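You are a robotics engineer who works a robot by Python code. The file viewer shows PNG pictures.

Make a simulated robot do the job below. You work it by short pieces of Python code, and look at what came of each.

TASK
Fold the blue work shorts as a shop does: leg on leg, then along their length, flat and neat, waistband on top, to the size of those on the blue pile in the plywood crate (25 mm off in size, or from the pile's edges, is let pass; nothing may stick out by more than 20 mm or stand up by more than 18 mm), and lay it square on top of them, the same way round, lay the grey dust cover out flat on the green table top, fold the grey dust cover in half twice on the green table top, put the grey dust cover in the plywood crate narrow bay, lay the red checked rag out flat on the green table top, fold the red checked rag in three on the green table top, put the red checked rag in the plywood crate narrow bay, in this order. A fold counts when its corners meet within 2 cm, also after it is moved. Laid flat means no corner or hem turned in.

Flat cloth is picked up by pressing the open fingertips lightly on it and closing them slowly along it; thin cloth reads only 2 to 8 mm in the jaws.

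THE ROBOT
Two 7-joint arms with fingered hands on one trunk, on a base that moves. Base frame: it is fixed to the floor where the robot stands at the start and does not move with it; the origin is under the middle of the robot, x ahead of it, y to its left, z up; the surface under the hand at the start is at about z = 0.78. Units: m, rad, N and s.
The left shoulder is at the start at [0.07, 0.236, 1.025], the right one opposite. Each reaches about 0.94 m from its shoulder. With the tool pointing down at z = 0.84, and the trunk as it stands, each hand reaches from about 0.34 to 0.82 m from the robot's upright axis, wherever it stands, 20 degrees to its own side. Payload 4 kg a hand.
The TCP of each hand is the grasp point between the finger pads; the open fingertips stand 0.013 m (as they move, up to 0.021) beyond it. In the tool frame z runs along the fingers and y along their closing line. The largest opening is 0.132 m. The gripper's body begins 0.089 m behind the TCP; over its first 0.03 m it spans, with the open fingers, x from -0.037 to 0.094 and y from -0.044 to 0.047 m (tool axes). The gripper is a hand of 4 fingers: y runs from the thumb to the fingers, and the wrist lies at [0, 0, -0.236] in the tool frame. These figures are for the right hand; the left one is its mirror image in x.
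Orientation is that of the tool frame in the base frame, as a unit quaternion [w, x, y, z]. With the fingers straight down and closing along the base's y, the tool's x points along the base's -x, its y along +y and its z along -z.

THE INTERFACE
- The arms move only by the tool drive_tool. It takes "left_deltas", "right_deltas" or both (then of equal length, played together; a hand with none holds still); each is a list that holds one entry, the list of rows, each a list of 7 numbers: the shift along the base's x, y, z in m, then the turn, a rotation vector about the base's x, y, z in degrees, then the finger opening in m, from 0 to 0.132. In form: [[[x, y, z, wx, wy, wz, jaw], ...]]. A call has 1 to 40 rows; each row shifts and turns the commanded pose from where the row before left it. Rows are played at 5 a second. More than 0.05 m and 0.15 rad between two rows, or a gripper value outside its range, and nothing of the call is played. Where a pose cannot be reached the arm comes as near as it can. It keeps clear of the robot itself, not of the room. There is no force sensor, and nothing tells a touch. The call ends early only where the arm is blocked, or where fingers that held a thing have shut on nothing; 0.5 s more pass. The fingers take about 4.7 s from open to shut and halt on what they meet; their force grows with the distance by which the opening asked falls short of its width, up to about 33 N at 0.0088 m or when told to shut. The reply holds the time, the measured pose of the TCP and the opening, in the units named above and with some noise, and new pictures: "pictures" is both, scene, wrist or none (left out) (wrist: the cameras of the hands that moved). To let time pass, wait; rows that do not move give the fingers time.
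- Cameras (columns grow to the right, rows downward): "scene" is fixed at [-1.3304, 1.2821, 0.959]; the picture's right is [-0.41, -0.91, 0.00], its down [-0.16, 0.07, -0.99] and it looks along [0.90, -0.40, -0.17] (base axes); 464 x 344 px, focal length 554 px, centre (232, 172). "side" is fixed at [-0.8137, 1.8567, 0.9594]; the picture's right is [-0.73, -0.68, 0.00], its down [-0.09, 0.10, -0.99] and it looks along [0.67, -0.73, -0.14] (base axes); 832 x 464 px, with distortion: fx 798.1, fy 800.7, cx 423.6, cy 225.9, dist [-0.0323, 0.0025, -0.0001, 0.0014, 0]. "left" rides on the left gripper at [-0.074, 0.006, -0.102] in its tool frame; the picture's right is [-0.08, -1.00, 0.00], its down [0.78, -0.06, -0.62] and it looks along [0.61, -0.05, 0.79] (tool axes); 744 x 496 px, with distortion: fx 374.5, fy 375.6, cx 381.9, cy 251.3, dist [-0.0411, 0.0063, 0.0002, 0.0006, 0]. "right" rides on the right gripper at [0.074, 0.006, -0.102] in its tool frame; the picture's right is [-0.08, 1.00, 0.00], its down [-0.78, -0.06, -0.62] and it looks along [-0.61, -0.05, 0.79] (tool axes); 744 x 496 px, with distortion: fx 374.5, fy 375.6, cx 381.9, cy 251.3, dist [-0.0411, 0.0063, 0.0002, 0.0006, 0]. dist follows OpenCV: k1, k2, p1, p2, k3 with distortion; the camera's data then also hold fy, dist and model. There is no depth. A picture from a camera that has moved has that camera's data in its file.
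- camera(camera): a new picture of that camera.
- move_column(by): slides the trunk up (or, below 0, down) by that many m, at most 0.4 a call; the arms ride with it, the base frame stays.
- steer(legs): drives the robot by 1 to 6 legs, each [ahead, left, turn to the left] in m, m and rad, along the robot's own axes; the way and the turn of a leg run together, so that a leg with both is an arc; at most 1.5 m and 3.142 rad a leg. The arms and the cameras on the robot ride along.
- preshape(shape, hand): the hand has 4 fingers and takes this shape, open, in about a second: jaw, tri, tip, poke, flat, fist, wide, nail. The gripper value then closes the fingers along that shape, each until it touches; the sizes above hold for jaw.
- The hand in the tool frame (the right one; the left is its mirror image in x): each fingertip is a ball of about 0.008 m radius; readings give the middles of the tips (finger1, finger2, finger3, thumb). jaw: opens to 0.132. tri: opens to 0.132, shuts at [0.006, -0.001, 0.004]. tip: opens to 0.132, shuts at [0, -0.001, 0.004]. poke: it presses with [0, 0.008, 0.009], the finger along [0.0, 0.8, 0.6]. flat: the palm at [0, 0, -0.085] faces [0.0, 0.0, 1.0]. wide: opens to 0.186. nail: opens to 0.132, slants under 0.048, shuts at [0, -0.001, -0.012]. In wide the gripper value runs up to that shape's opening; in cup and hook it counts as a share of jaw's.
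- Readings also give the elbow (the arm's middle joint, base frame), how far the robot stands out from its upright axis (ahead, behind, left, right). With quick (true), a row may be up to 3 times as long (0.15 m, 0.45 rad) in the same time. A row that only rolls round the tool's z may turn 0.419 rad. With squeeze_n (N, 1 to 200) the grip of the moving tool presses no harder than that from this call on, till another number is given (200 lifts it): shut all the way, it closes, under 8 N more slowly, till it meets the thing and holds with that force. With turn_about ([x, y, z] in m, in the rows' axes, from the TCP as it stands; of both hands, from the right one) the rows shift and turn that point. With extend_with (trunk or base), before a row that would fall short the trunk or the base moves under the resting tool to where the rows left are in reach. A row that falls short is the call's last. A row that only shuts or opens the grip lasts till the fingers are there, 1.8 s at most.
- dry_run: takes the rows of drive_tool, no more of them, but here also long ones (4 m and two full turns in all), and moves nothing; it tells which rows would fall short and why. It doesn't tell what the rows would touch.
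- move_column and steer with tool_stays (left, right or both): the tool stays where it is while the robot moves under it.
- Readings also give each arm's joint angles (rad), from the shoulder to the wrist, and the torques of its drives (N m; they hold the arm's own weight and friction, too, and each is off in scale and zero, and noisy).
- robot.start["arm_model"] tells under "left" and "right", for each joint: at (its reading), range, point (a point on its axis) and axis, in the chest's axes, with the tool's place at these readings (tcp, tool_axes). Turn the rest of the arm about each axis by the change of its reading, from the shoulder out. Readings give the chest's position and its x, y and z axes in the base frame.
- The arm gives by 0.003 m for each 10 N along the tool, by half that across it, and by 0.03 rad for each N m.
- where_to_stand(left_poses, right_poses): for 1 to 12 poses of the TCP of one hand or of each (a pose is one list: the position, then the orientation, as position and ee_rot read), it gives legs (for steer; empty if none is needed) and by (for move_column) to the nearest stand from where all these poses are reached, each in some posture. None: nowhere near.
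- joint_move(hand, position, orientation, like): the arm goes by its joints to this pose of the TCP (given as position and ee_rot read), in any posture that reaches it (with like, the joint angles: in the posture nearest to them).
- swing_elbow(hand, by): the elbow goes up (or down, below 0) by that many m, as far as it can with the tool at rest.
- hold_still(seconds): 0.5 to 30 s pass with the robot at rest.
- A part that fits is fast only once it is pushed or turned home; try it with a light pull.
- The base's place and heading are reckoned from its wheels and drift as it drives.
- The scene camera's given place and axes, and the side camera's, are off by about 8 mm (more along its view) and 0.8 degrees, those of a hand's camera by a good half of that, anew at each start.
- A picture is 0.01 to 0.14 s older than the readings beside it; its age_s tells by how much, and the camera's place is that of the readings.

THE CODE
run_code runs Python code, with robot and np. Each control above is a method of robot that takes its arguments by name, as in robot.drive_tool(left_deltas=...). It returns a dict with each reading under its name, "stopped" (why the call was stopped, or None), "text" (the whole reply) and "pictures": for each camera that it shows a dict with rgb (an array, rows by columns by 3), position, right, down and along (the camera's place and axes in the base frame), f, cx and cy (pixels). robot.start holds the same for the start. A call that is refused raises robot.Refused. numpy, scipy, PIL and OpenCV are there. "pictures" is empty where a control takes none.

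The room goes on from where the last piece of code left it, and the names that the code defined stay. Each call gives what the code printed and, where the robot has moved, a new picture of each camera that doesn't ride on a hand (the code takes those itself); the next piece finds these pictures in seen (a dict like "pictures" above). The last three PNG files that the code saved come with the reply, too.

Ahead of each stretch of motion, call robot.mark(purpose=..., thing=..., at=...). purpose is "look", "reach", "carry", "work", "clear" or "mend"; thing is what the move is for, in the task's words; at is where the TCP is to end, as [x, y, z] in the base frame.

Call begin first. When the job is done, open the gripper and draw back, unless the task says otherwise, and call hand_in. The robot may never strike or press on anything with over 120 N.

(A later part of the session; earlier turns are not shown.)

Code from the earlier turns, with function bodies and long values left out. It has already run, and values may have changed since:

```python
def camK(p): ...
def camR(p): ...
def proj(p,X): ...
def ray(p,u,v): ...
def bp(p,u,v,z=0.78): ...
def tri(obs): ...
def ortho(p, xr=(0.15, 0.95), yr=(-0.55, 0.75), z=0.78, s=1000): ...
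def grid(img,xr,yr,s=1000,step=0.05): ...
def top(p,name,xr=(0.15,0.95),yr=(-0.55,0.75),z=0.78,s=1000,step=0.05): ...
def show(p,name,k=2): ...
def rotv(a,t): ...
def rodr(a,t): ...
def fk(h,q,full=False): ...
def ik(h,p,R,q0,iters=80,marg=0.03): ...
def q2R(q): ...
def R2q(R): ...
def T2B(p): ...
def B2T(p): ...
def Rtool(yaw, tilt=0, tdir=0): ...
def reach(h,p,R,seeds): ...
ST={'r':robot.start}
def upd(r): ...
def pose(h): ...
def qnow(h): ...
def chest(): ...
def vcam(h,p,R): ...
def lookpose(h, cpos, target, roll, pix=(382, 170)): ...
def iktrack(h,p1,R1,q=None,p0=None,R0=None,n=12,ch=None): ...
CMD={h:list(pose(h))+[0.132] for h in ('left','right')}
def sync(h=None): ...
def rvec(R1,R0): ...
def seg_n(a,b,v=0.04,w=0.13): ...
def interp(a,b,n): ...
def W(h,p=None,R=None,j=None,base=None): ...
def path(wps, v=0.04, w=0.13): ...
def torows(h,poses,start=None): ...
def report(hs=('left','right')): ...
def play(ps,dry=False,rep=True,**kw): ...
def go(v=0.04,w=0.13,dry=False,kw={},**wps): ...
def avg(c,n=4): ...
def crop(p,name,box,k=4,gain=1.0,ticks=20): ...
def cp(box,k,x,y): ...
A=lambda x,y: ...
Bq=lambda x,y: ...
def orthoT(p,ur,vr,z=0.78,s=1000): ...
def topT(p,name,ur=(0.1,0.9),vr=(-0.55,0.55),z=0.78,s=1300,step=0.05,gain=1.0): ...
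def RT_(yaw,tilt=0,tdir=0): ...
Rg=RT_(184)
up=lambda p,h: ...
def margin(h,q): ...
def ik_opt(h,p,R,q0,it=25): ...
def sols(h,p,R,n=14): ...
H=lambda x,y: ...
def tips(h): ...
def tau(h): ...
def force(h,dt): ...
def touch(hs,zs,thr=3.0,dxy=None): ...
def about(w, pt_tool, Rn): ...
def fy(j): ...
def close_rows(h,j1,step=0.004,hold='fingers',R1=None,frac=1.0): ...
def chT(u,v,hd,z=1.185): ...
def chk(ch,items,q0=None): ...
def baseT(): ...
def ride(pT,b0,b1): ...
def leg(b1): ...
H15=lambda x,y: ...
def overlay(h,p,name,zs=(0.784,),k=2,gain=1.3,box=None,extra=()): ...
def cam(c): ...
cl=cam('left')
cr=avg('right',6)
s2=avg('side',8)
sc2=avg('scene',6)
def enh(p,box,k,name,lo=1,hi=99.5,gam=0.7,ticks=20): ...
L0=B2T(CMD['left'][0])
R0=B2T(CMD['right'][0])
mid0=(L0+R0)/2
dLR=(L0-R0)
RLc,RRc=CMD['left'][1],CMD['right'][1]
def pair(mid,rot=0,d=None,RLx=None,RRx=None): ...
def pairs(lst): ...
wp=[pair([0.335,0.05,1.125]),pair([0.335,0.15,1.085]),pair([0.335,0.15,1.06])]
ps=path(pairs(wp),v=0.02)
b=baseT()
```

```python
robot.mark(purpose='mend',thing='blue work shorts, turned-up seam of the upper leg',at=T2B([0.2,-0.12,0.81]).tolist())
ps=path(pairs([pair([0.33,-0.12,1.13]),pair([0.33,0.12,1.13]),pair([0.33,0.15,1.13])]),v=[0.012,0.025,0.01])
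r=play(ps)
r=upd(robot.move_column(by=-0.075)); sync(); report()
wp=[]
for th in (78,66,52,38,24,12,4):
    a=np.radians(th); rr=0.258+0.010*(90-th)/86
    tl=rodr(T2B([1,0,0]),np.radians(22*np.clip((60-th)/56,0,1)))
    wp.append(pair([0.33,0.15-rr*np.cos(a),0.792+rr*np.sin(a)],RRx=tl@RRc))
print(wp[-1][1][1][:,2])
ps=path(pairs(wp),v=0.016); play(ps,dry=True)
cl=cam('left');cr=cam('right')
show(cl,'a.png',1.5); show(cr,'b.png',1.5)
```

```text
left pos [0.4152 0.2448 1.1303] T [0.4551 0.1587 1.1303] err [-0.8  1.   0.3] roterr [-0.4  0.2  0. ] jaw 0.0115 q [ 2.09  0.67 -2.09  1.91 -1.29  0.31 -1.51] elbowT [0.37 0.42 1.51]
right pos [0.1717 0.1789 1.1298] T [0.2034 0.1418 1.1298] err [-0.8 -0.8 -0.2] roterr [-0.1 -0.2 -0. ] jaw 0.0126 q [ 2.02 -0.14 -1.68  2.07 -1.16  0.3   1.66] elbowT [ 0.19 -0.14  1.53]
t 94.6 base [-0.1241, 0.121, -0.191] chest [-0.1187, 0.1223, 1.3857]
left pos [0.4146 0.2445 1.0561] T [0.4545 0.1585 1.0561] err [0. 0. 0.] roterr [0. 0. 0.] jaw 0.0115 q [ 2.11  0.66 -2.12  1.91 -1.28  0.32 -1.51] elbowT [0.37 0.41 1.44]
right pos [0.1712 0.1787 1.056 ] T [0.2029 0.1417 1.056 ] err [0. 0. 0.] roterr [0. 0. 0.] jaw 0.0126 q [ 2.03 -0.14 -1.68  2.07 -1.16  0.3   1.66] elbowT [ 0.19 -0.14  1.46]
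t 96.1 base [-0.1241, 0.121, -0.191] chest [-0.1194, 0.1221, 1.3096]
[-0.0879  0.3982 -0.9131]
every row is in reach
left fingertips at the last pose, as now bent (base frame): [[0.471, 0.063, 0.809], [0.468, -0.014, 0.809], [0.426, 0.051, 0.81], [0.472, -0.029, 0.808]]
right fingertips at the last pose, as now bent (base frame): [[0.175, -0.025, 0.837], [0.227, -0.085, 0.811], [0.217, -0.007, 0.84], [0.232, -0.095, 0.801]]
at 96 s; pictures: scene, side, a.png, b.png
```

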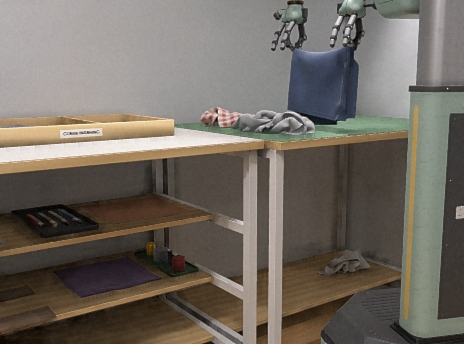

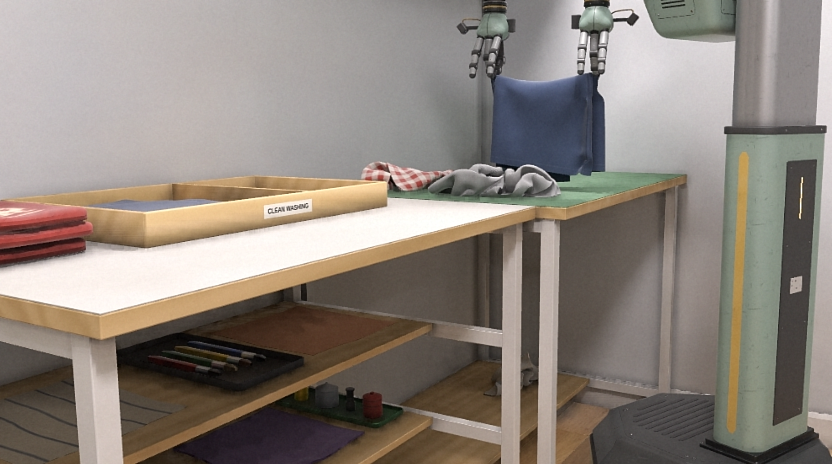

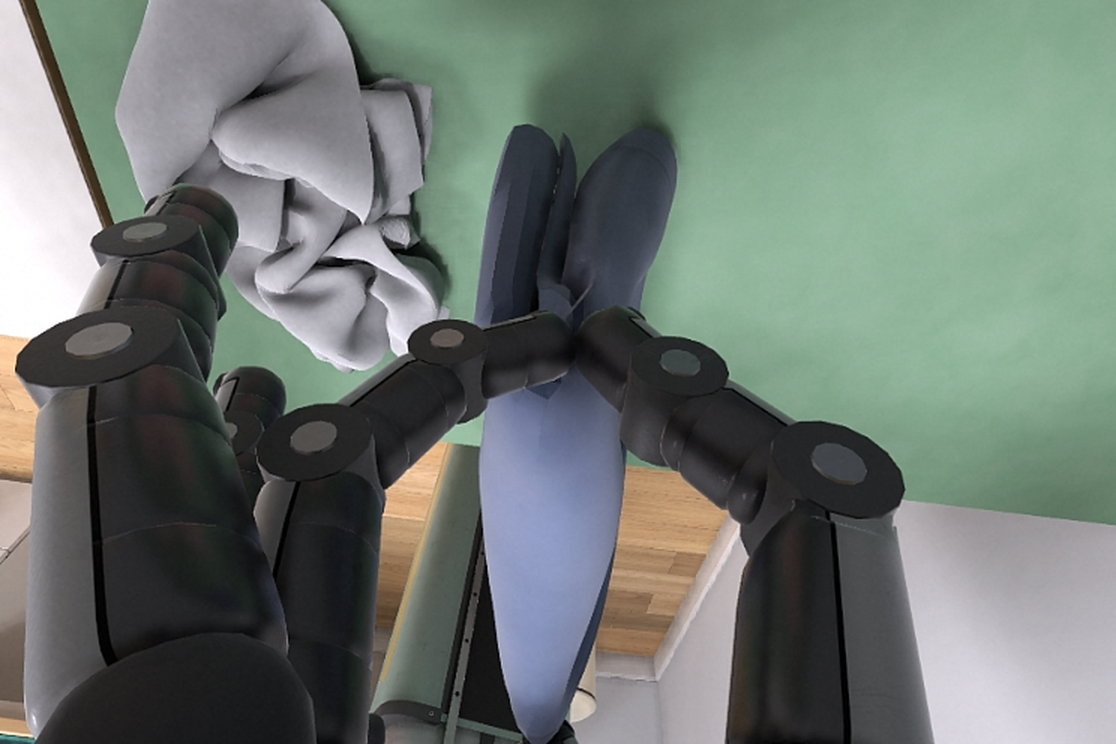

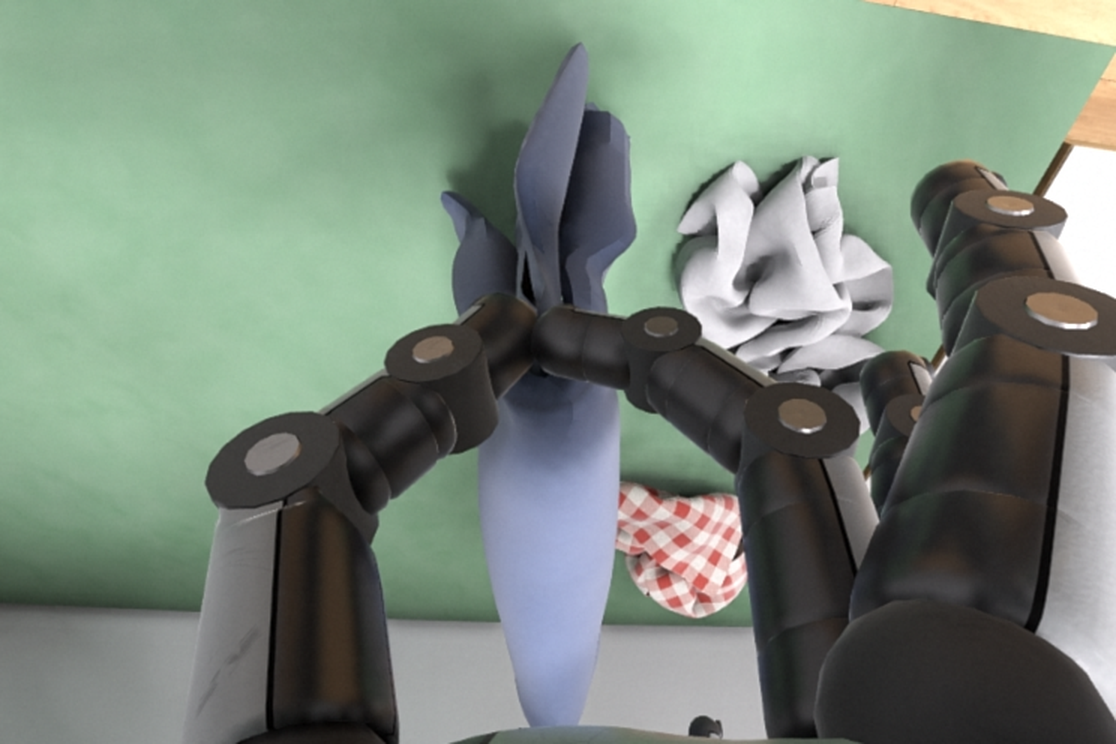

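```python
wp=[]
for (v,z,t) in ((0.11,1.042,0),(0.06,1.025,0),(0.01,0.998,3),(-0.04,0.955,8),(-0.08,0.905,14),(-0.108,0.855,19),(-0.125,0.815,22)):
    wp.append(pair([0.33,v,z],RRx=rodr(T2B([1,0,0]),np.radians(t))@RRc))
ps=path(pairs(wp),v=0.016); r=play(ps)
for h in ('left','right'): print(h,ST['r'][h+'_fingertips'])
cl=cam('left');cr=cam('right')
show(cl,'a.png',1.5); show(cr,'b.png',1.5); crop(avg('side',2),'c.png',(480,120,700,220),6,1.2)
```

```text
left pos [ 0.4711 -0.0266  0.815 ] T [ 0.4568 -0.1184  0.815 ] err [ 1.3 -0.7  0. ] roterr [ 0.  -0.   0.2] jaw 0.0115 q [ 1.4  -0.3  -2.25  0.57 -1.09  0.41 -1.66] elbowT [0.3  0.1  1.24]
right pos [ 0.2278 -0.0894  0.8143] T [ 0.2059 -0.1323  0.8143] err [ 1.5  0.6 -0.7] roterr [ 0.1 -0.2  0.3] jaw 0.0124 q [ 1.49  0.78 -2.18  1.93 -0.69  0.06  0.44] elbowT [ 0.03 -0.41  1.27]
t 103.8 base [-0.1241, 0.121, -0.191] chest [-0.119, 0.1188, 1.3109]
left [[-0.0232, 0.0774, 0.0044], [0.0001, 0.0053, 0.0013], [0.0229, 0.0781, 0.0029], [0.0007, -0.0119, 0.0021]]
right [[0.023, 0.078, 0.0034], [0.0005, -0.0018, -0.0018], [-0.0226, 0.0786, 0.0024], [-0.0004, -0.0165, 0.0023]]
at 104 s; pictures: scene, side, a.png, b.png, c.png
```

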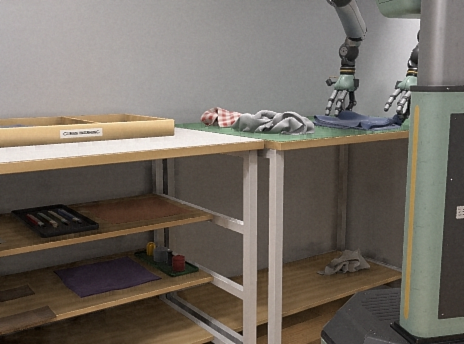

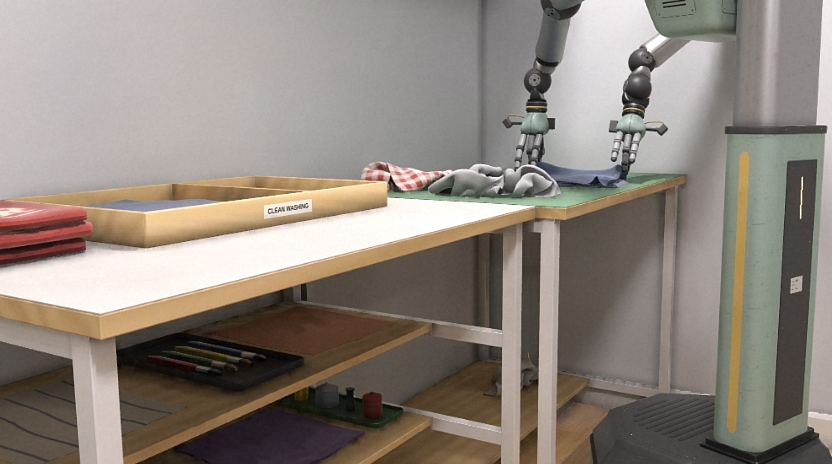

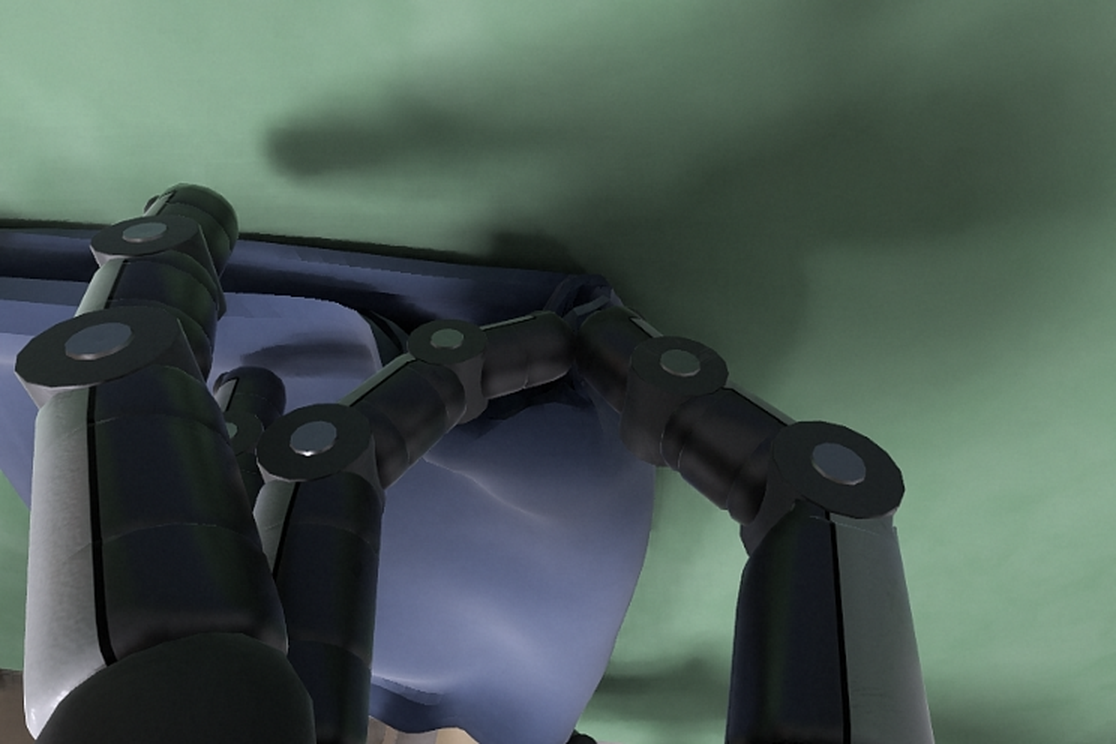

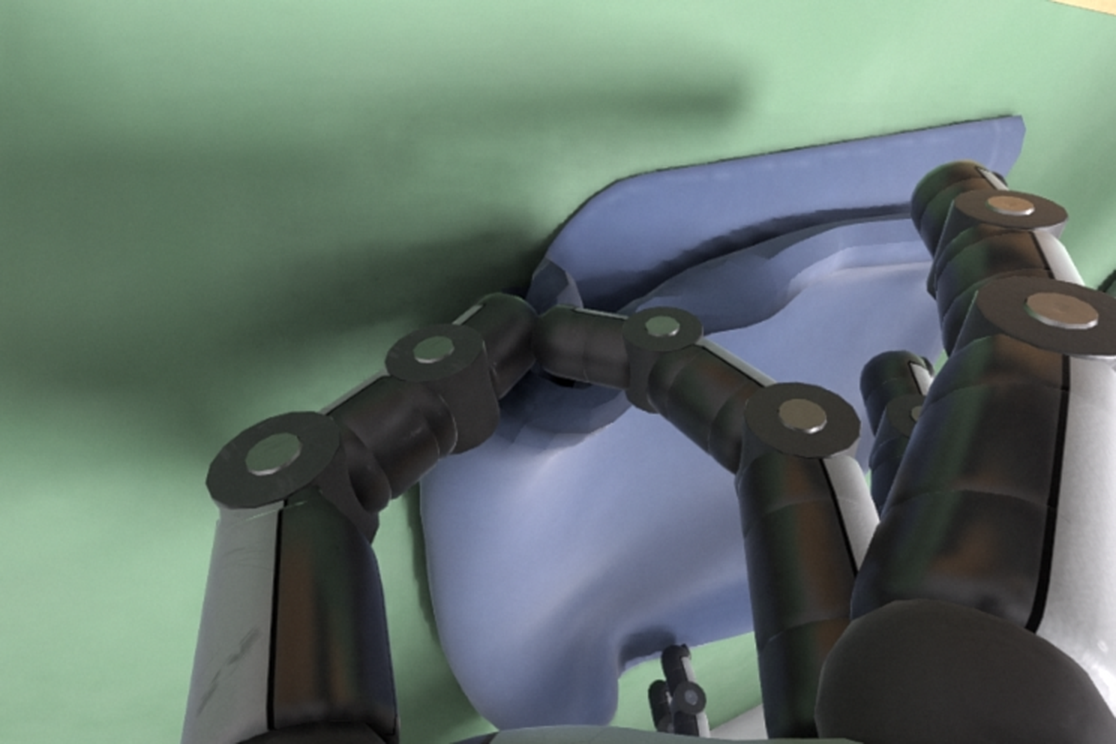

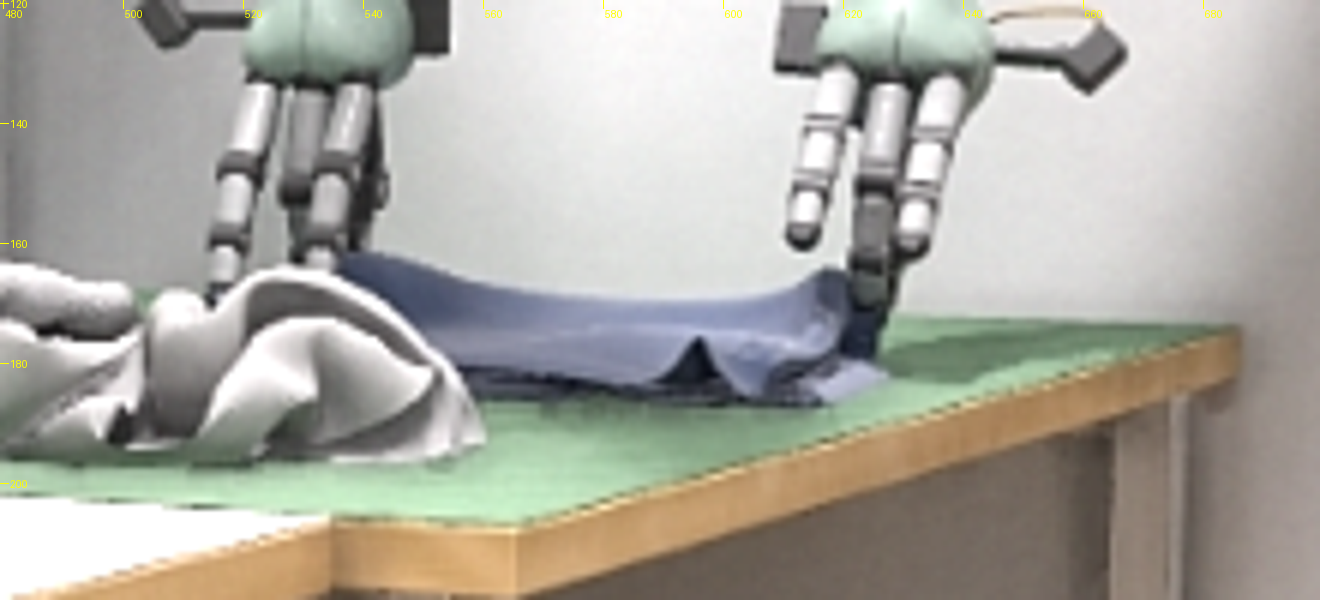

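```python
p=CMD['left'][0]; Rl=CMD['left'][1]
robot.mark(purpose='mend',thing='blue work shorts, turned-up hem corner of the upper leg',at=T2B([0.21,0.06,0.81]).tolist())
ps={'left':[(up(p,-0.004),Rl,0),(up(p,-0.005),Rl,0.012),(up(p,-0.004),Rl,0.025),(up(p,0.0),Rl,0.035),(up(p,0.012),Rl,0.04)]}
r=play(ps,rep=False)
ps=path(dict(left=[(T2B([0.44,-0.10,0.88]),Rl,0.05),(T2B([0.27,0.09,0.92]),Rg,0.07)]),v=[0.02,0.03])
r=play(ps)
cl=avg('left',3);cr=avg('right',3)
show(cl,'a.png',2); topT(cl,'b.png',(0.1,0.55),(-0.22,0.2),z=0.79,s=2200); show(cr,'c.png',1.5)
```

```text
left pos [0.2467 0.1423 0.9207] T [0.2698 0.0912 0.9207] err [-0.4  1.1  0.7] roterr [0.1 0.2 0.3] jaw 0.0691 q [ 1.67  0.43 -1.96  2.22 -1.24 -0.14  0.65] elbowT [0.4  0.32 1.33]
t 109.2 base [-0.1241, 0.121, -0.191] chest [-0.1199, 0.12, 1.3107]
at 109 s; pictures: scene, side, a.png, b.png, c.png
```

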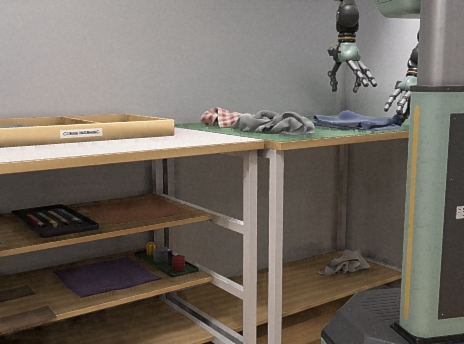

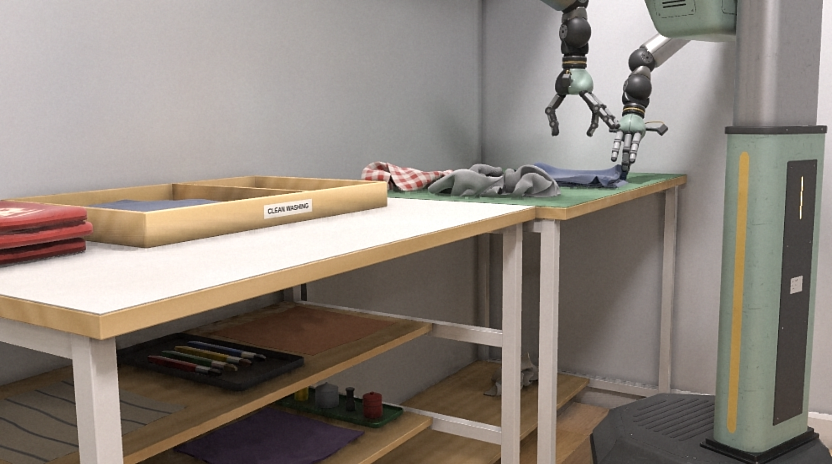

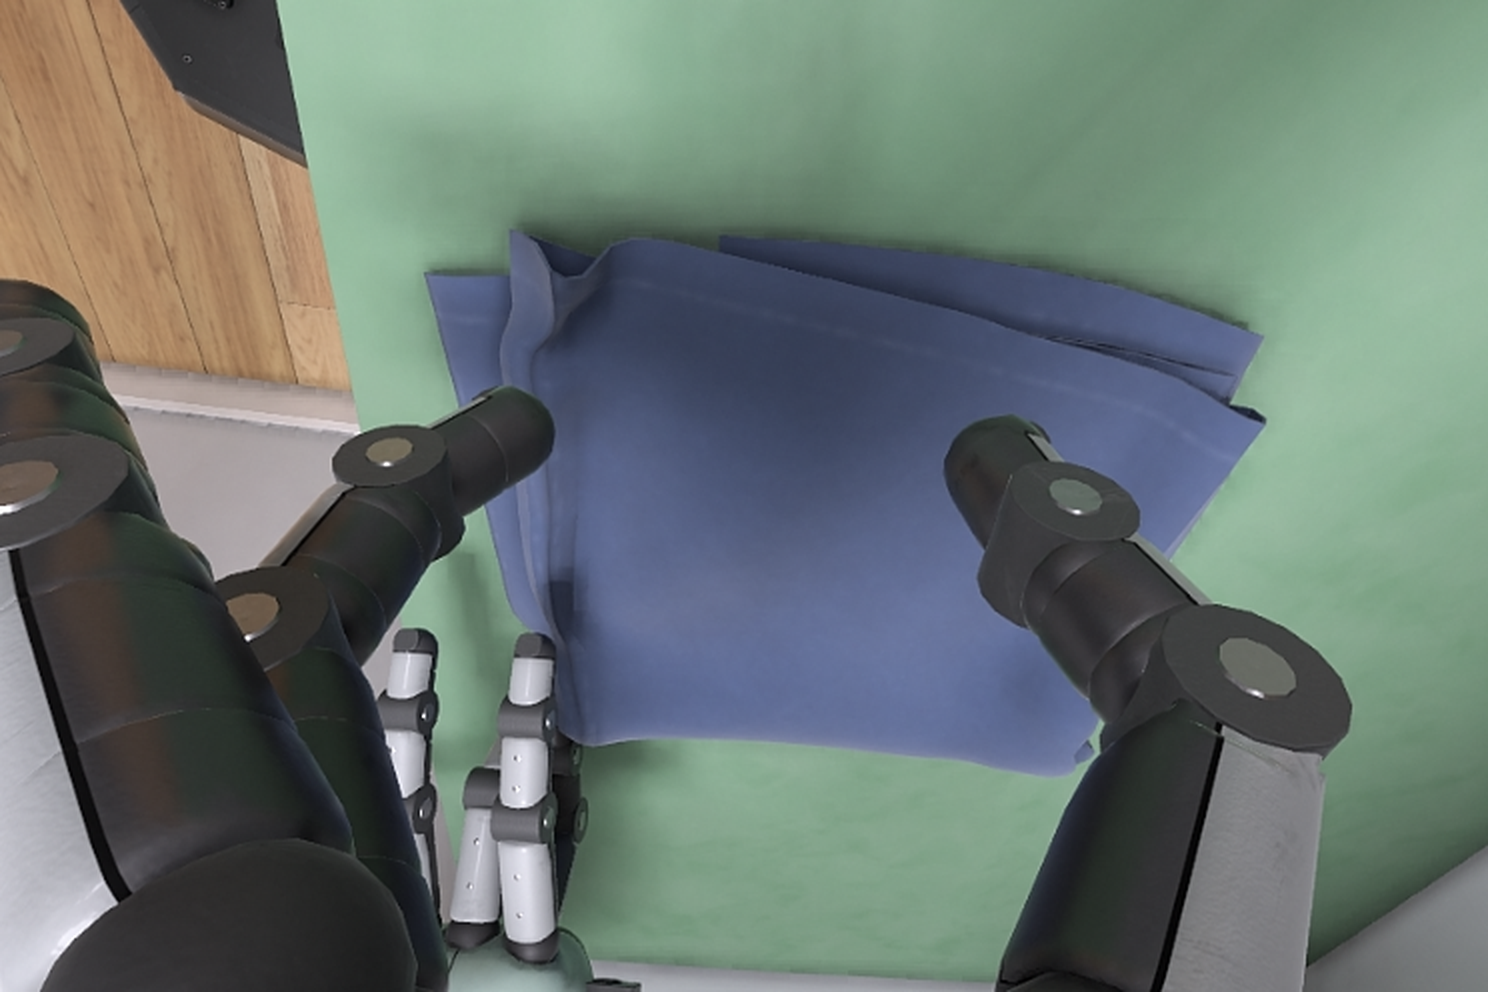

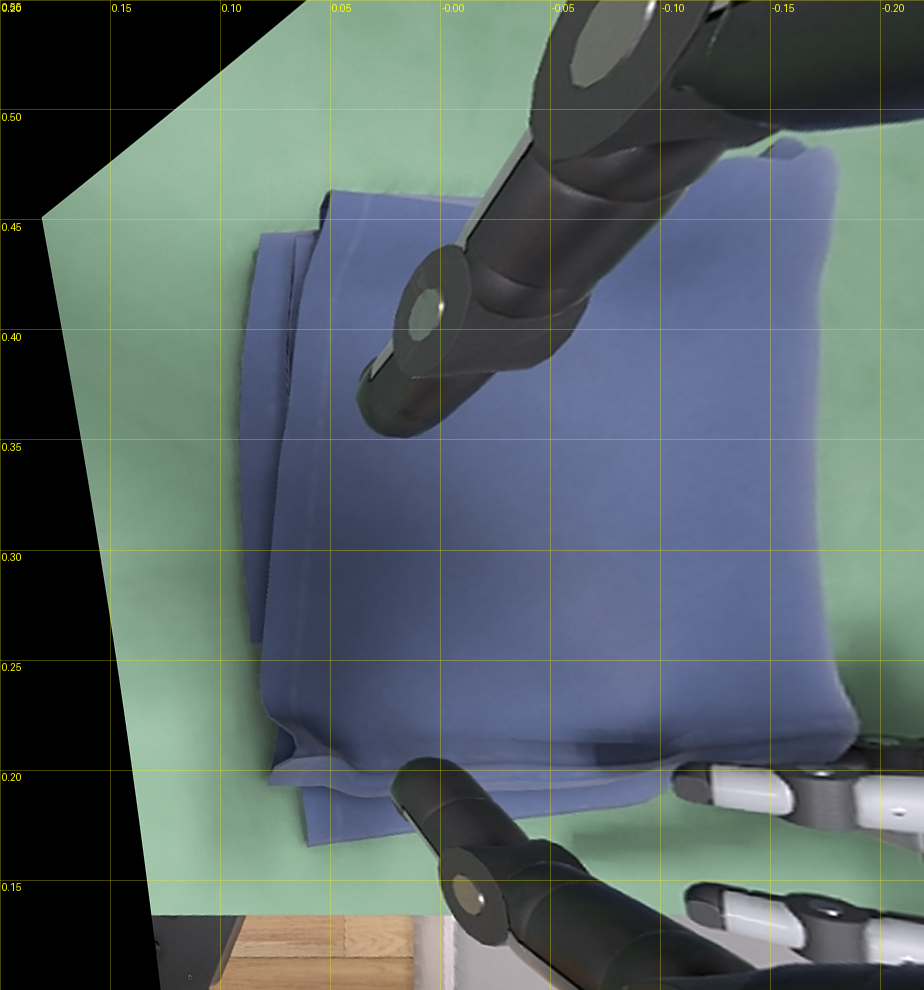

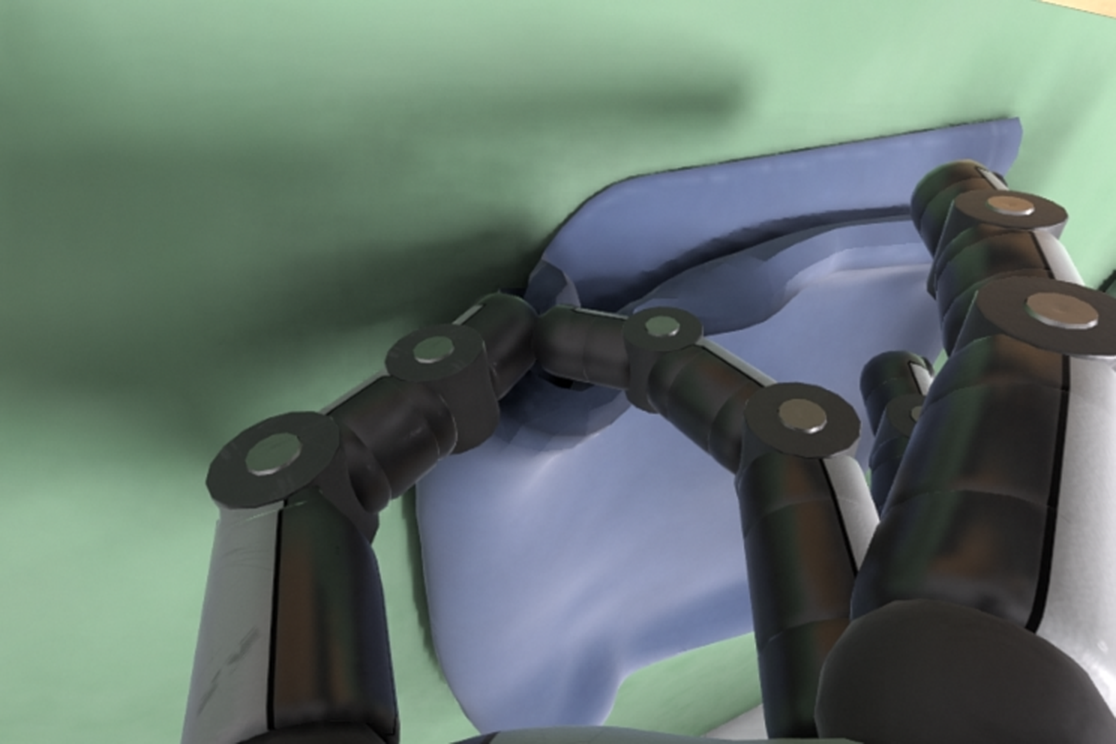

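```python
r=upd(robot.preshape(shape='jaw',hand='left')); CMD['left'][2]=0.132
def at_finger(h,ballT,R,j,x=0.0):
    return T2B(ballT)-R@np.array([x,fy(j),0.005])
def at_thumb(h,ballT,R,j):
    return T2B(ballT)-R@np.array([0,-fy(j)-0.0025,0.0035])
Rs=RT_(180,12,0)
ps=path(dict(left=[(at_finger('left',[0.21,0.046,0.84],Rs,0.07),Rs,0.07),(at_finger('left',[0.206,0.046,0.815],Rs,0.07),Rs,0.07)]),v=[0.012,0.01])
play(ps,dry=True)
r=play(ps)
cl=cam('left'); overlay('left',cl,'a.png',(0.786,),k=3,box=(100,60,560,360))
print([B2T(t) for t in tips('left')])
```

```text
every row is in reach
left fingertips at the last pose, as now bent (base frame): [[0.158, 0.101, 0.808], [0.164, 0.079, 0.808], [0.167, 0.056, 0.809], [0.305, 0.108, 0.84]]
left pos [0.2324 0.0938 0.8294] T [0.2463 0.0464 0.8294] err [-0.3  0.4  0.7] roterr [0.2 0.  0.3] jaw 0.0637 q [ 1.5   0.07 -2.13  2.04 -1.24 -0.46  0.79] elbowT [0.38 0.2  1.27]
t 112.6 base [-0.1241, 0.121, -0.191] chest [-0.1197, 0.1188, 1.3109]
[array([0.2085, 0.0693, 0.8157]), array([0.2082, 0.0465, 0.8169]), array([0.2086, 0.023 , 0.8164]), array([0.2869, 0.0464, 0.834 ])]
at 113 s; pictures: scene, side, a.png
```

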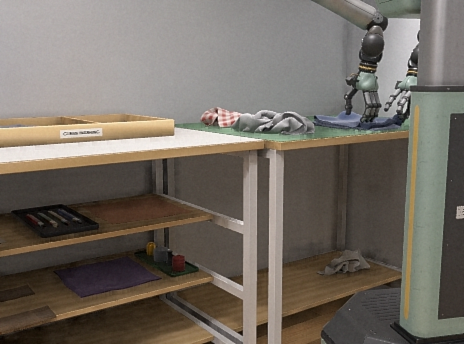

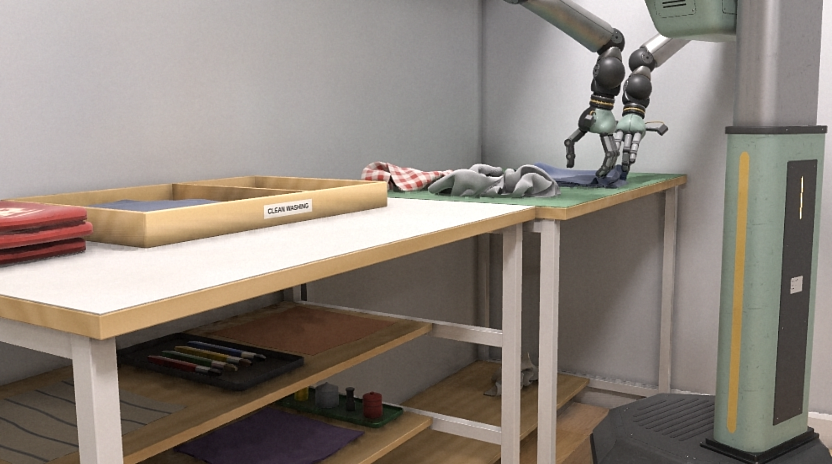

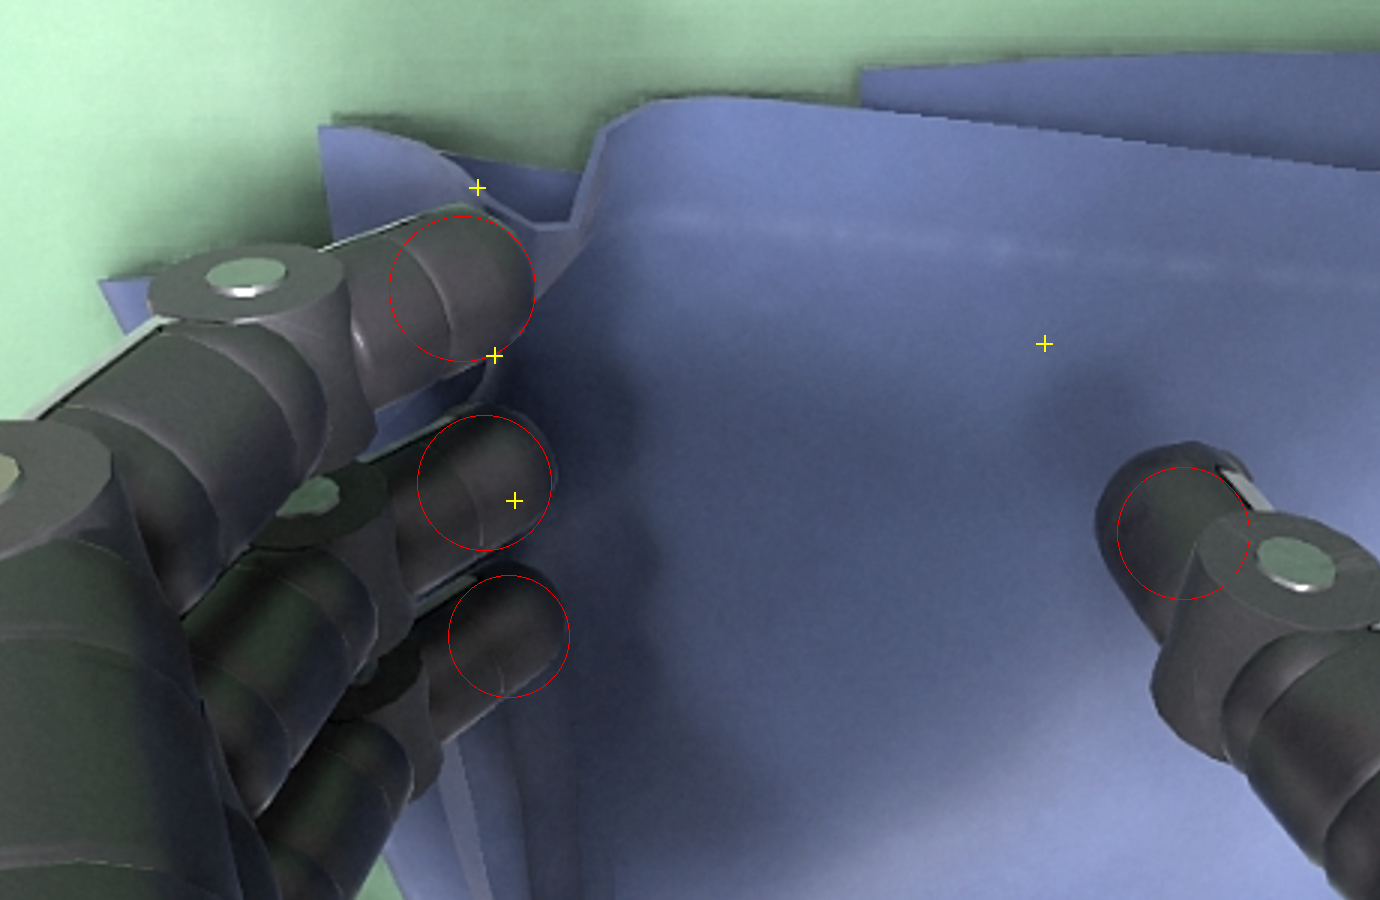

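```python
j=0.07
r=go(left=[(at_finger('left',[0.198,0.045,0.797],Rs,j),Rs,j)],v=0.006)
z0=CMD['left'][0][2]
touch(['left'],[z0-0.003,z0-0.005,z0-0.007,z0-0.009],thr=2.0)
p=CMD['left'][0]
r=go(left=[(p+T2B([-0.028,-0.010,0]),None,None)],v=0.005)
cl=cam('left'); cr=cam('right'); show(cl,'a.png',1.7); show(cr,'b.png',1.5); crop(avg('side',2),'c.png',(480,120,700,220),6,1.2)
```

```text
left pos [0.2253 0.0912 0.8104] T [0.2388 0.0453 0.8104] err [ 0.2  0.3 -0.3] roterr [0.1 0.1 0.3] jaw 0.0693 q [ 1.45  0.05 -2.15  2.   -1.23 -0.5   0.78] elbowT [0.37 0.2  1.25]
t 114.6 base [-0.1241, 0.121, -0.191] chest [-0.1198, 0.1189, 1.3109]
left cmd 0.8077269848634239 z 0.8084 F [-0.9 -0.9  1.5] tipz [0.0046 0.0043 0.0048 0.0039] jaw 0.0695
left cmd 0.8057269848634239 z 0.8072 F [-0.6 -0.5  1.4] tipz [0.0046 0.0043 0.0044 0.0039] jaw 0.0691
left cmd 0.8037269848634239 z 0.8062 F [-2.3  0.2  6.5] tipz [0.0046 0.0043 0.0044 0.0039] jaw 0.0691
left pos [0.2029 0.0763 0.8062] T [0.2139 0.0351 0.8062] err [3.3 0.7 2.5] roterr [-0.1  0.3  0.5] jaw 0.0695 q [ 1.43 -0.02 -2.15  1.99 -1.25 -0.5   0.86] elbowT [0.36 0.17 1.25]
t 117.8 base [-0.124, 0.121, -0.191] chest [-0.1199, 0.1192, 1.3105]
at 118 s; pictures: scene, side, a.png, b.png, c.png
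```

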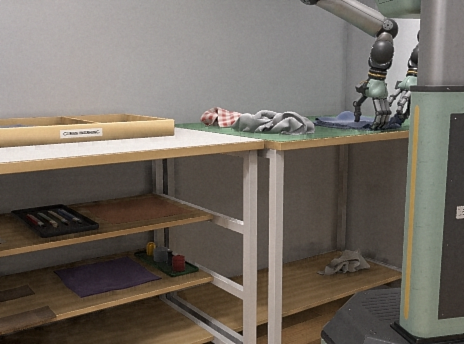

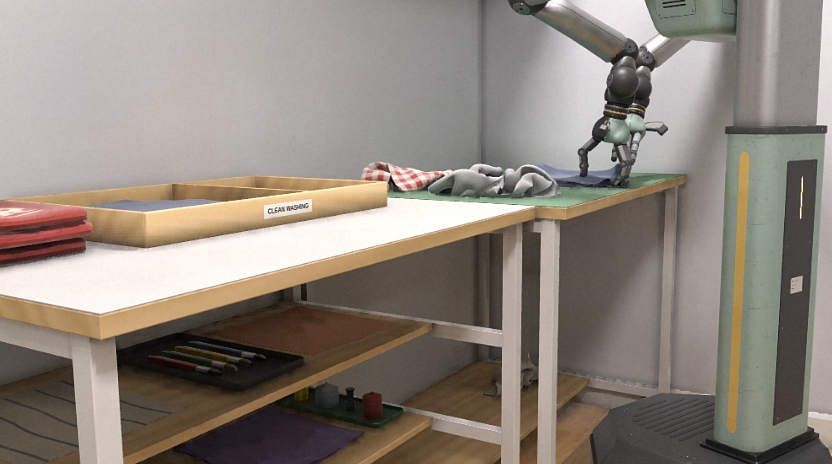

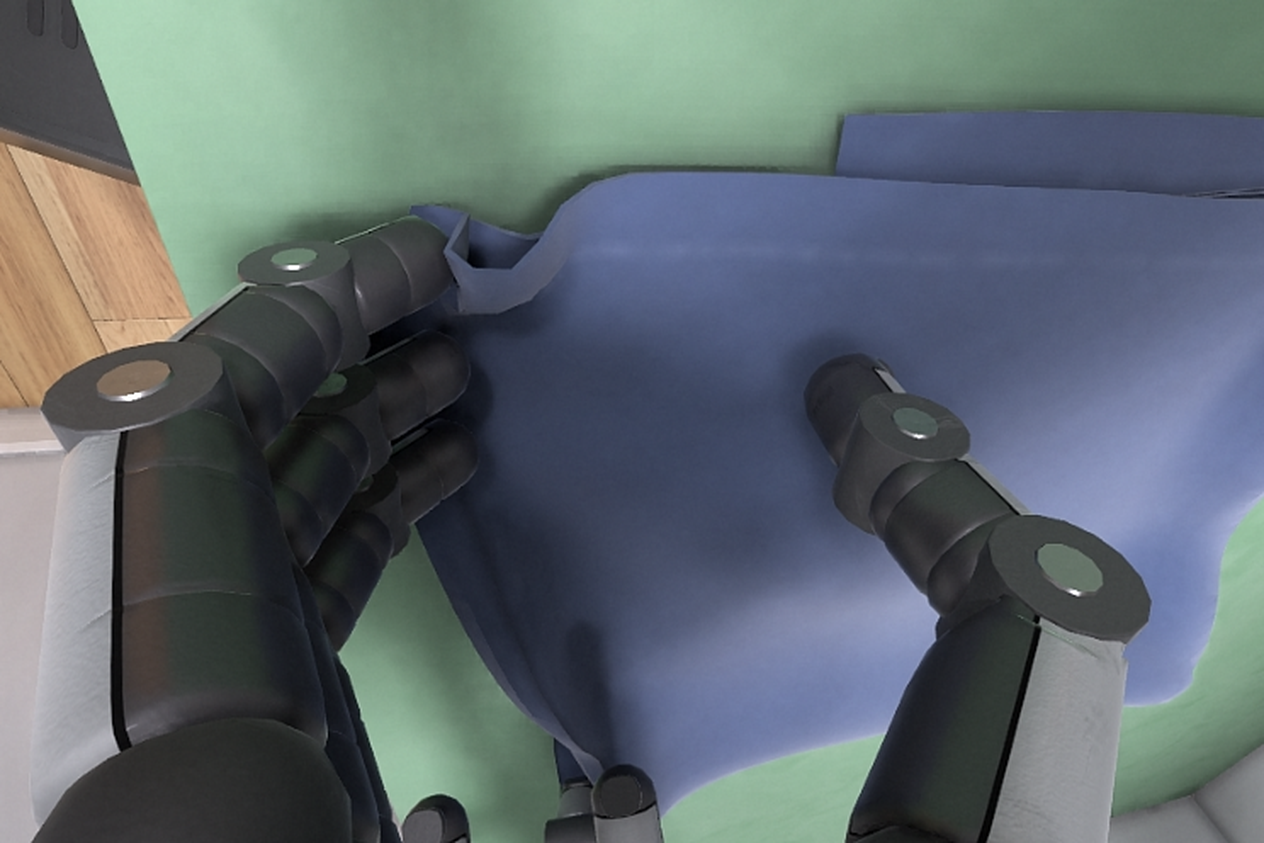

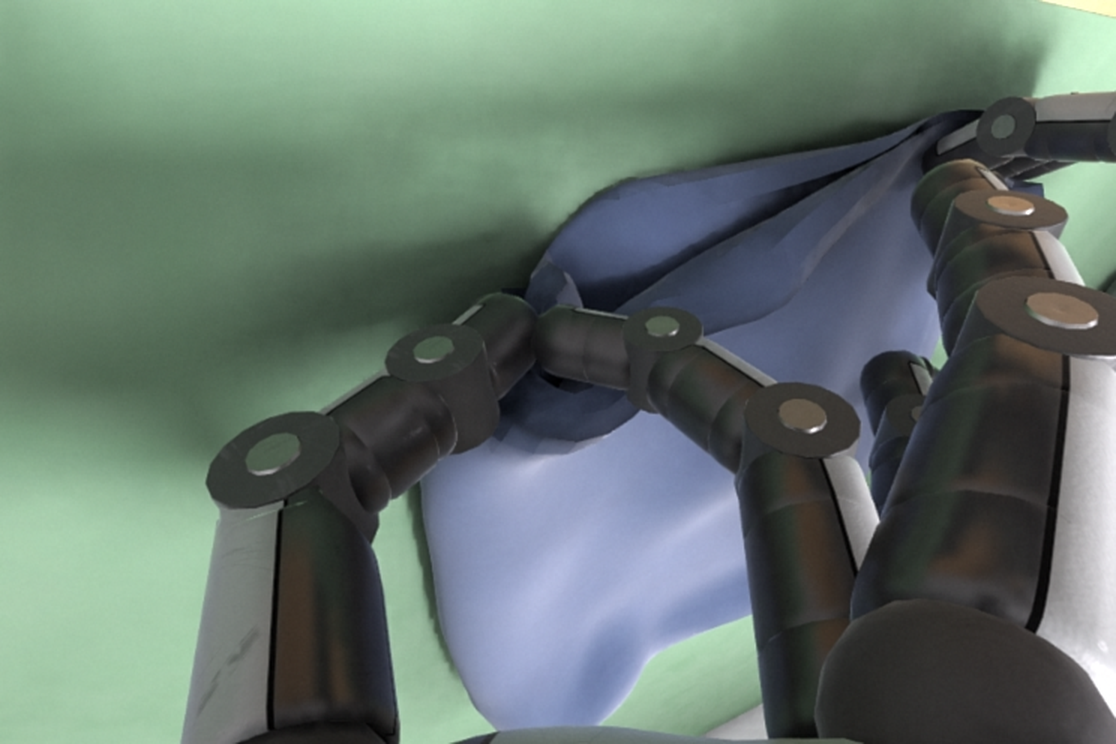

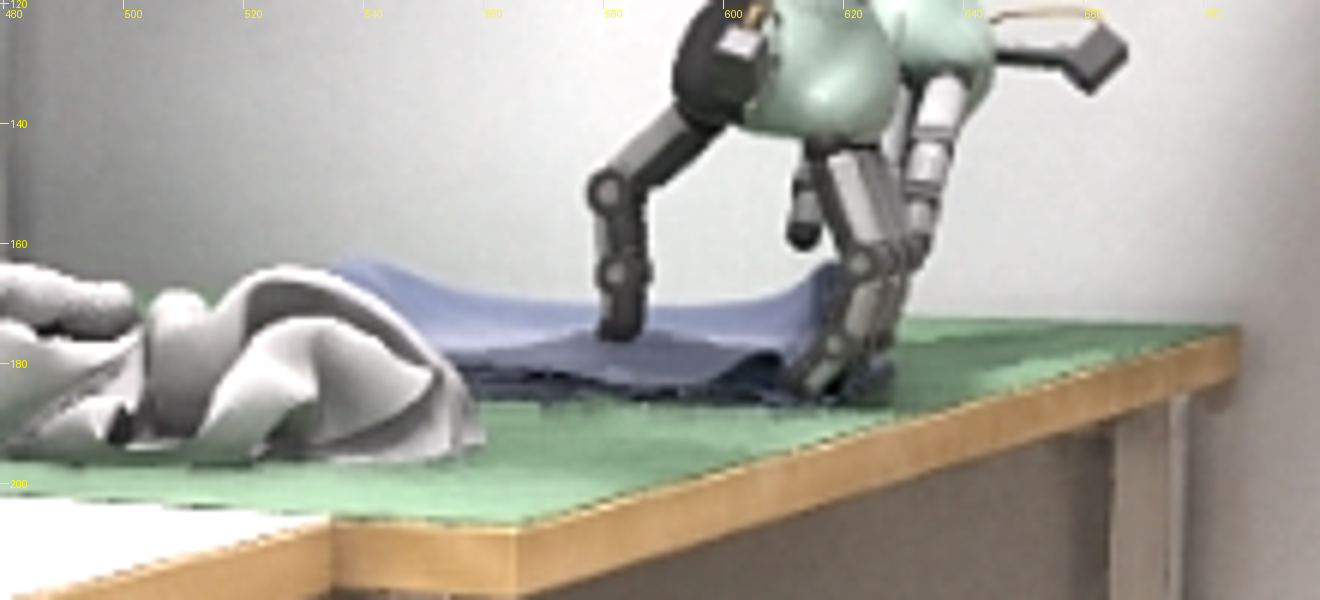

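```python
p=CMD['left'][0]
r=go(left=[(p+T2B([-0.004,0,0.02]),None,None),(p+T2B([0.01,0.025,0.06]),RT_(182,6,0),0.06)],v=[0.008,0.02])
cl=avg('left',2); cr=cam('right'); show(cl,'a.png',2); topT(cl,'b.png',(0.1,0.55),(-0.22,0.2),z=0.786,s=2200); crop(avg('side',2),'c.png',(480,120,700,220),6,1.2)
```

```text
left pos [0.2055 0.1024 0.8638] T [0.2216 0.0601 0.8638] err [1.  0.4 0.1] roterr [-0.1 -0.2  0. ] jaw 0.0601 q [ 1.57  0.14 -2.08  2.17 -1.22 -0.35  0.85] elbowT [0.39 0.22 1.3 ]
t 119.7 base [-0.1241, 0.121, -0.191] chest [-0.1199, 0.1196, 1.31]
at 120 s; pictures: scene, side, a.png, b.png, c.png
```

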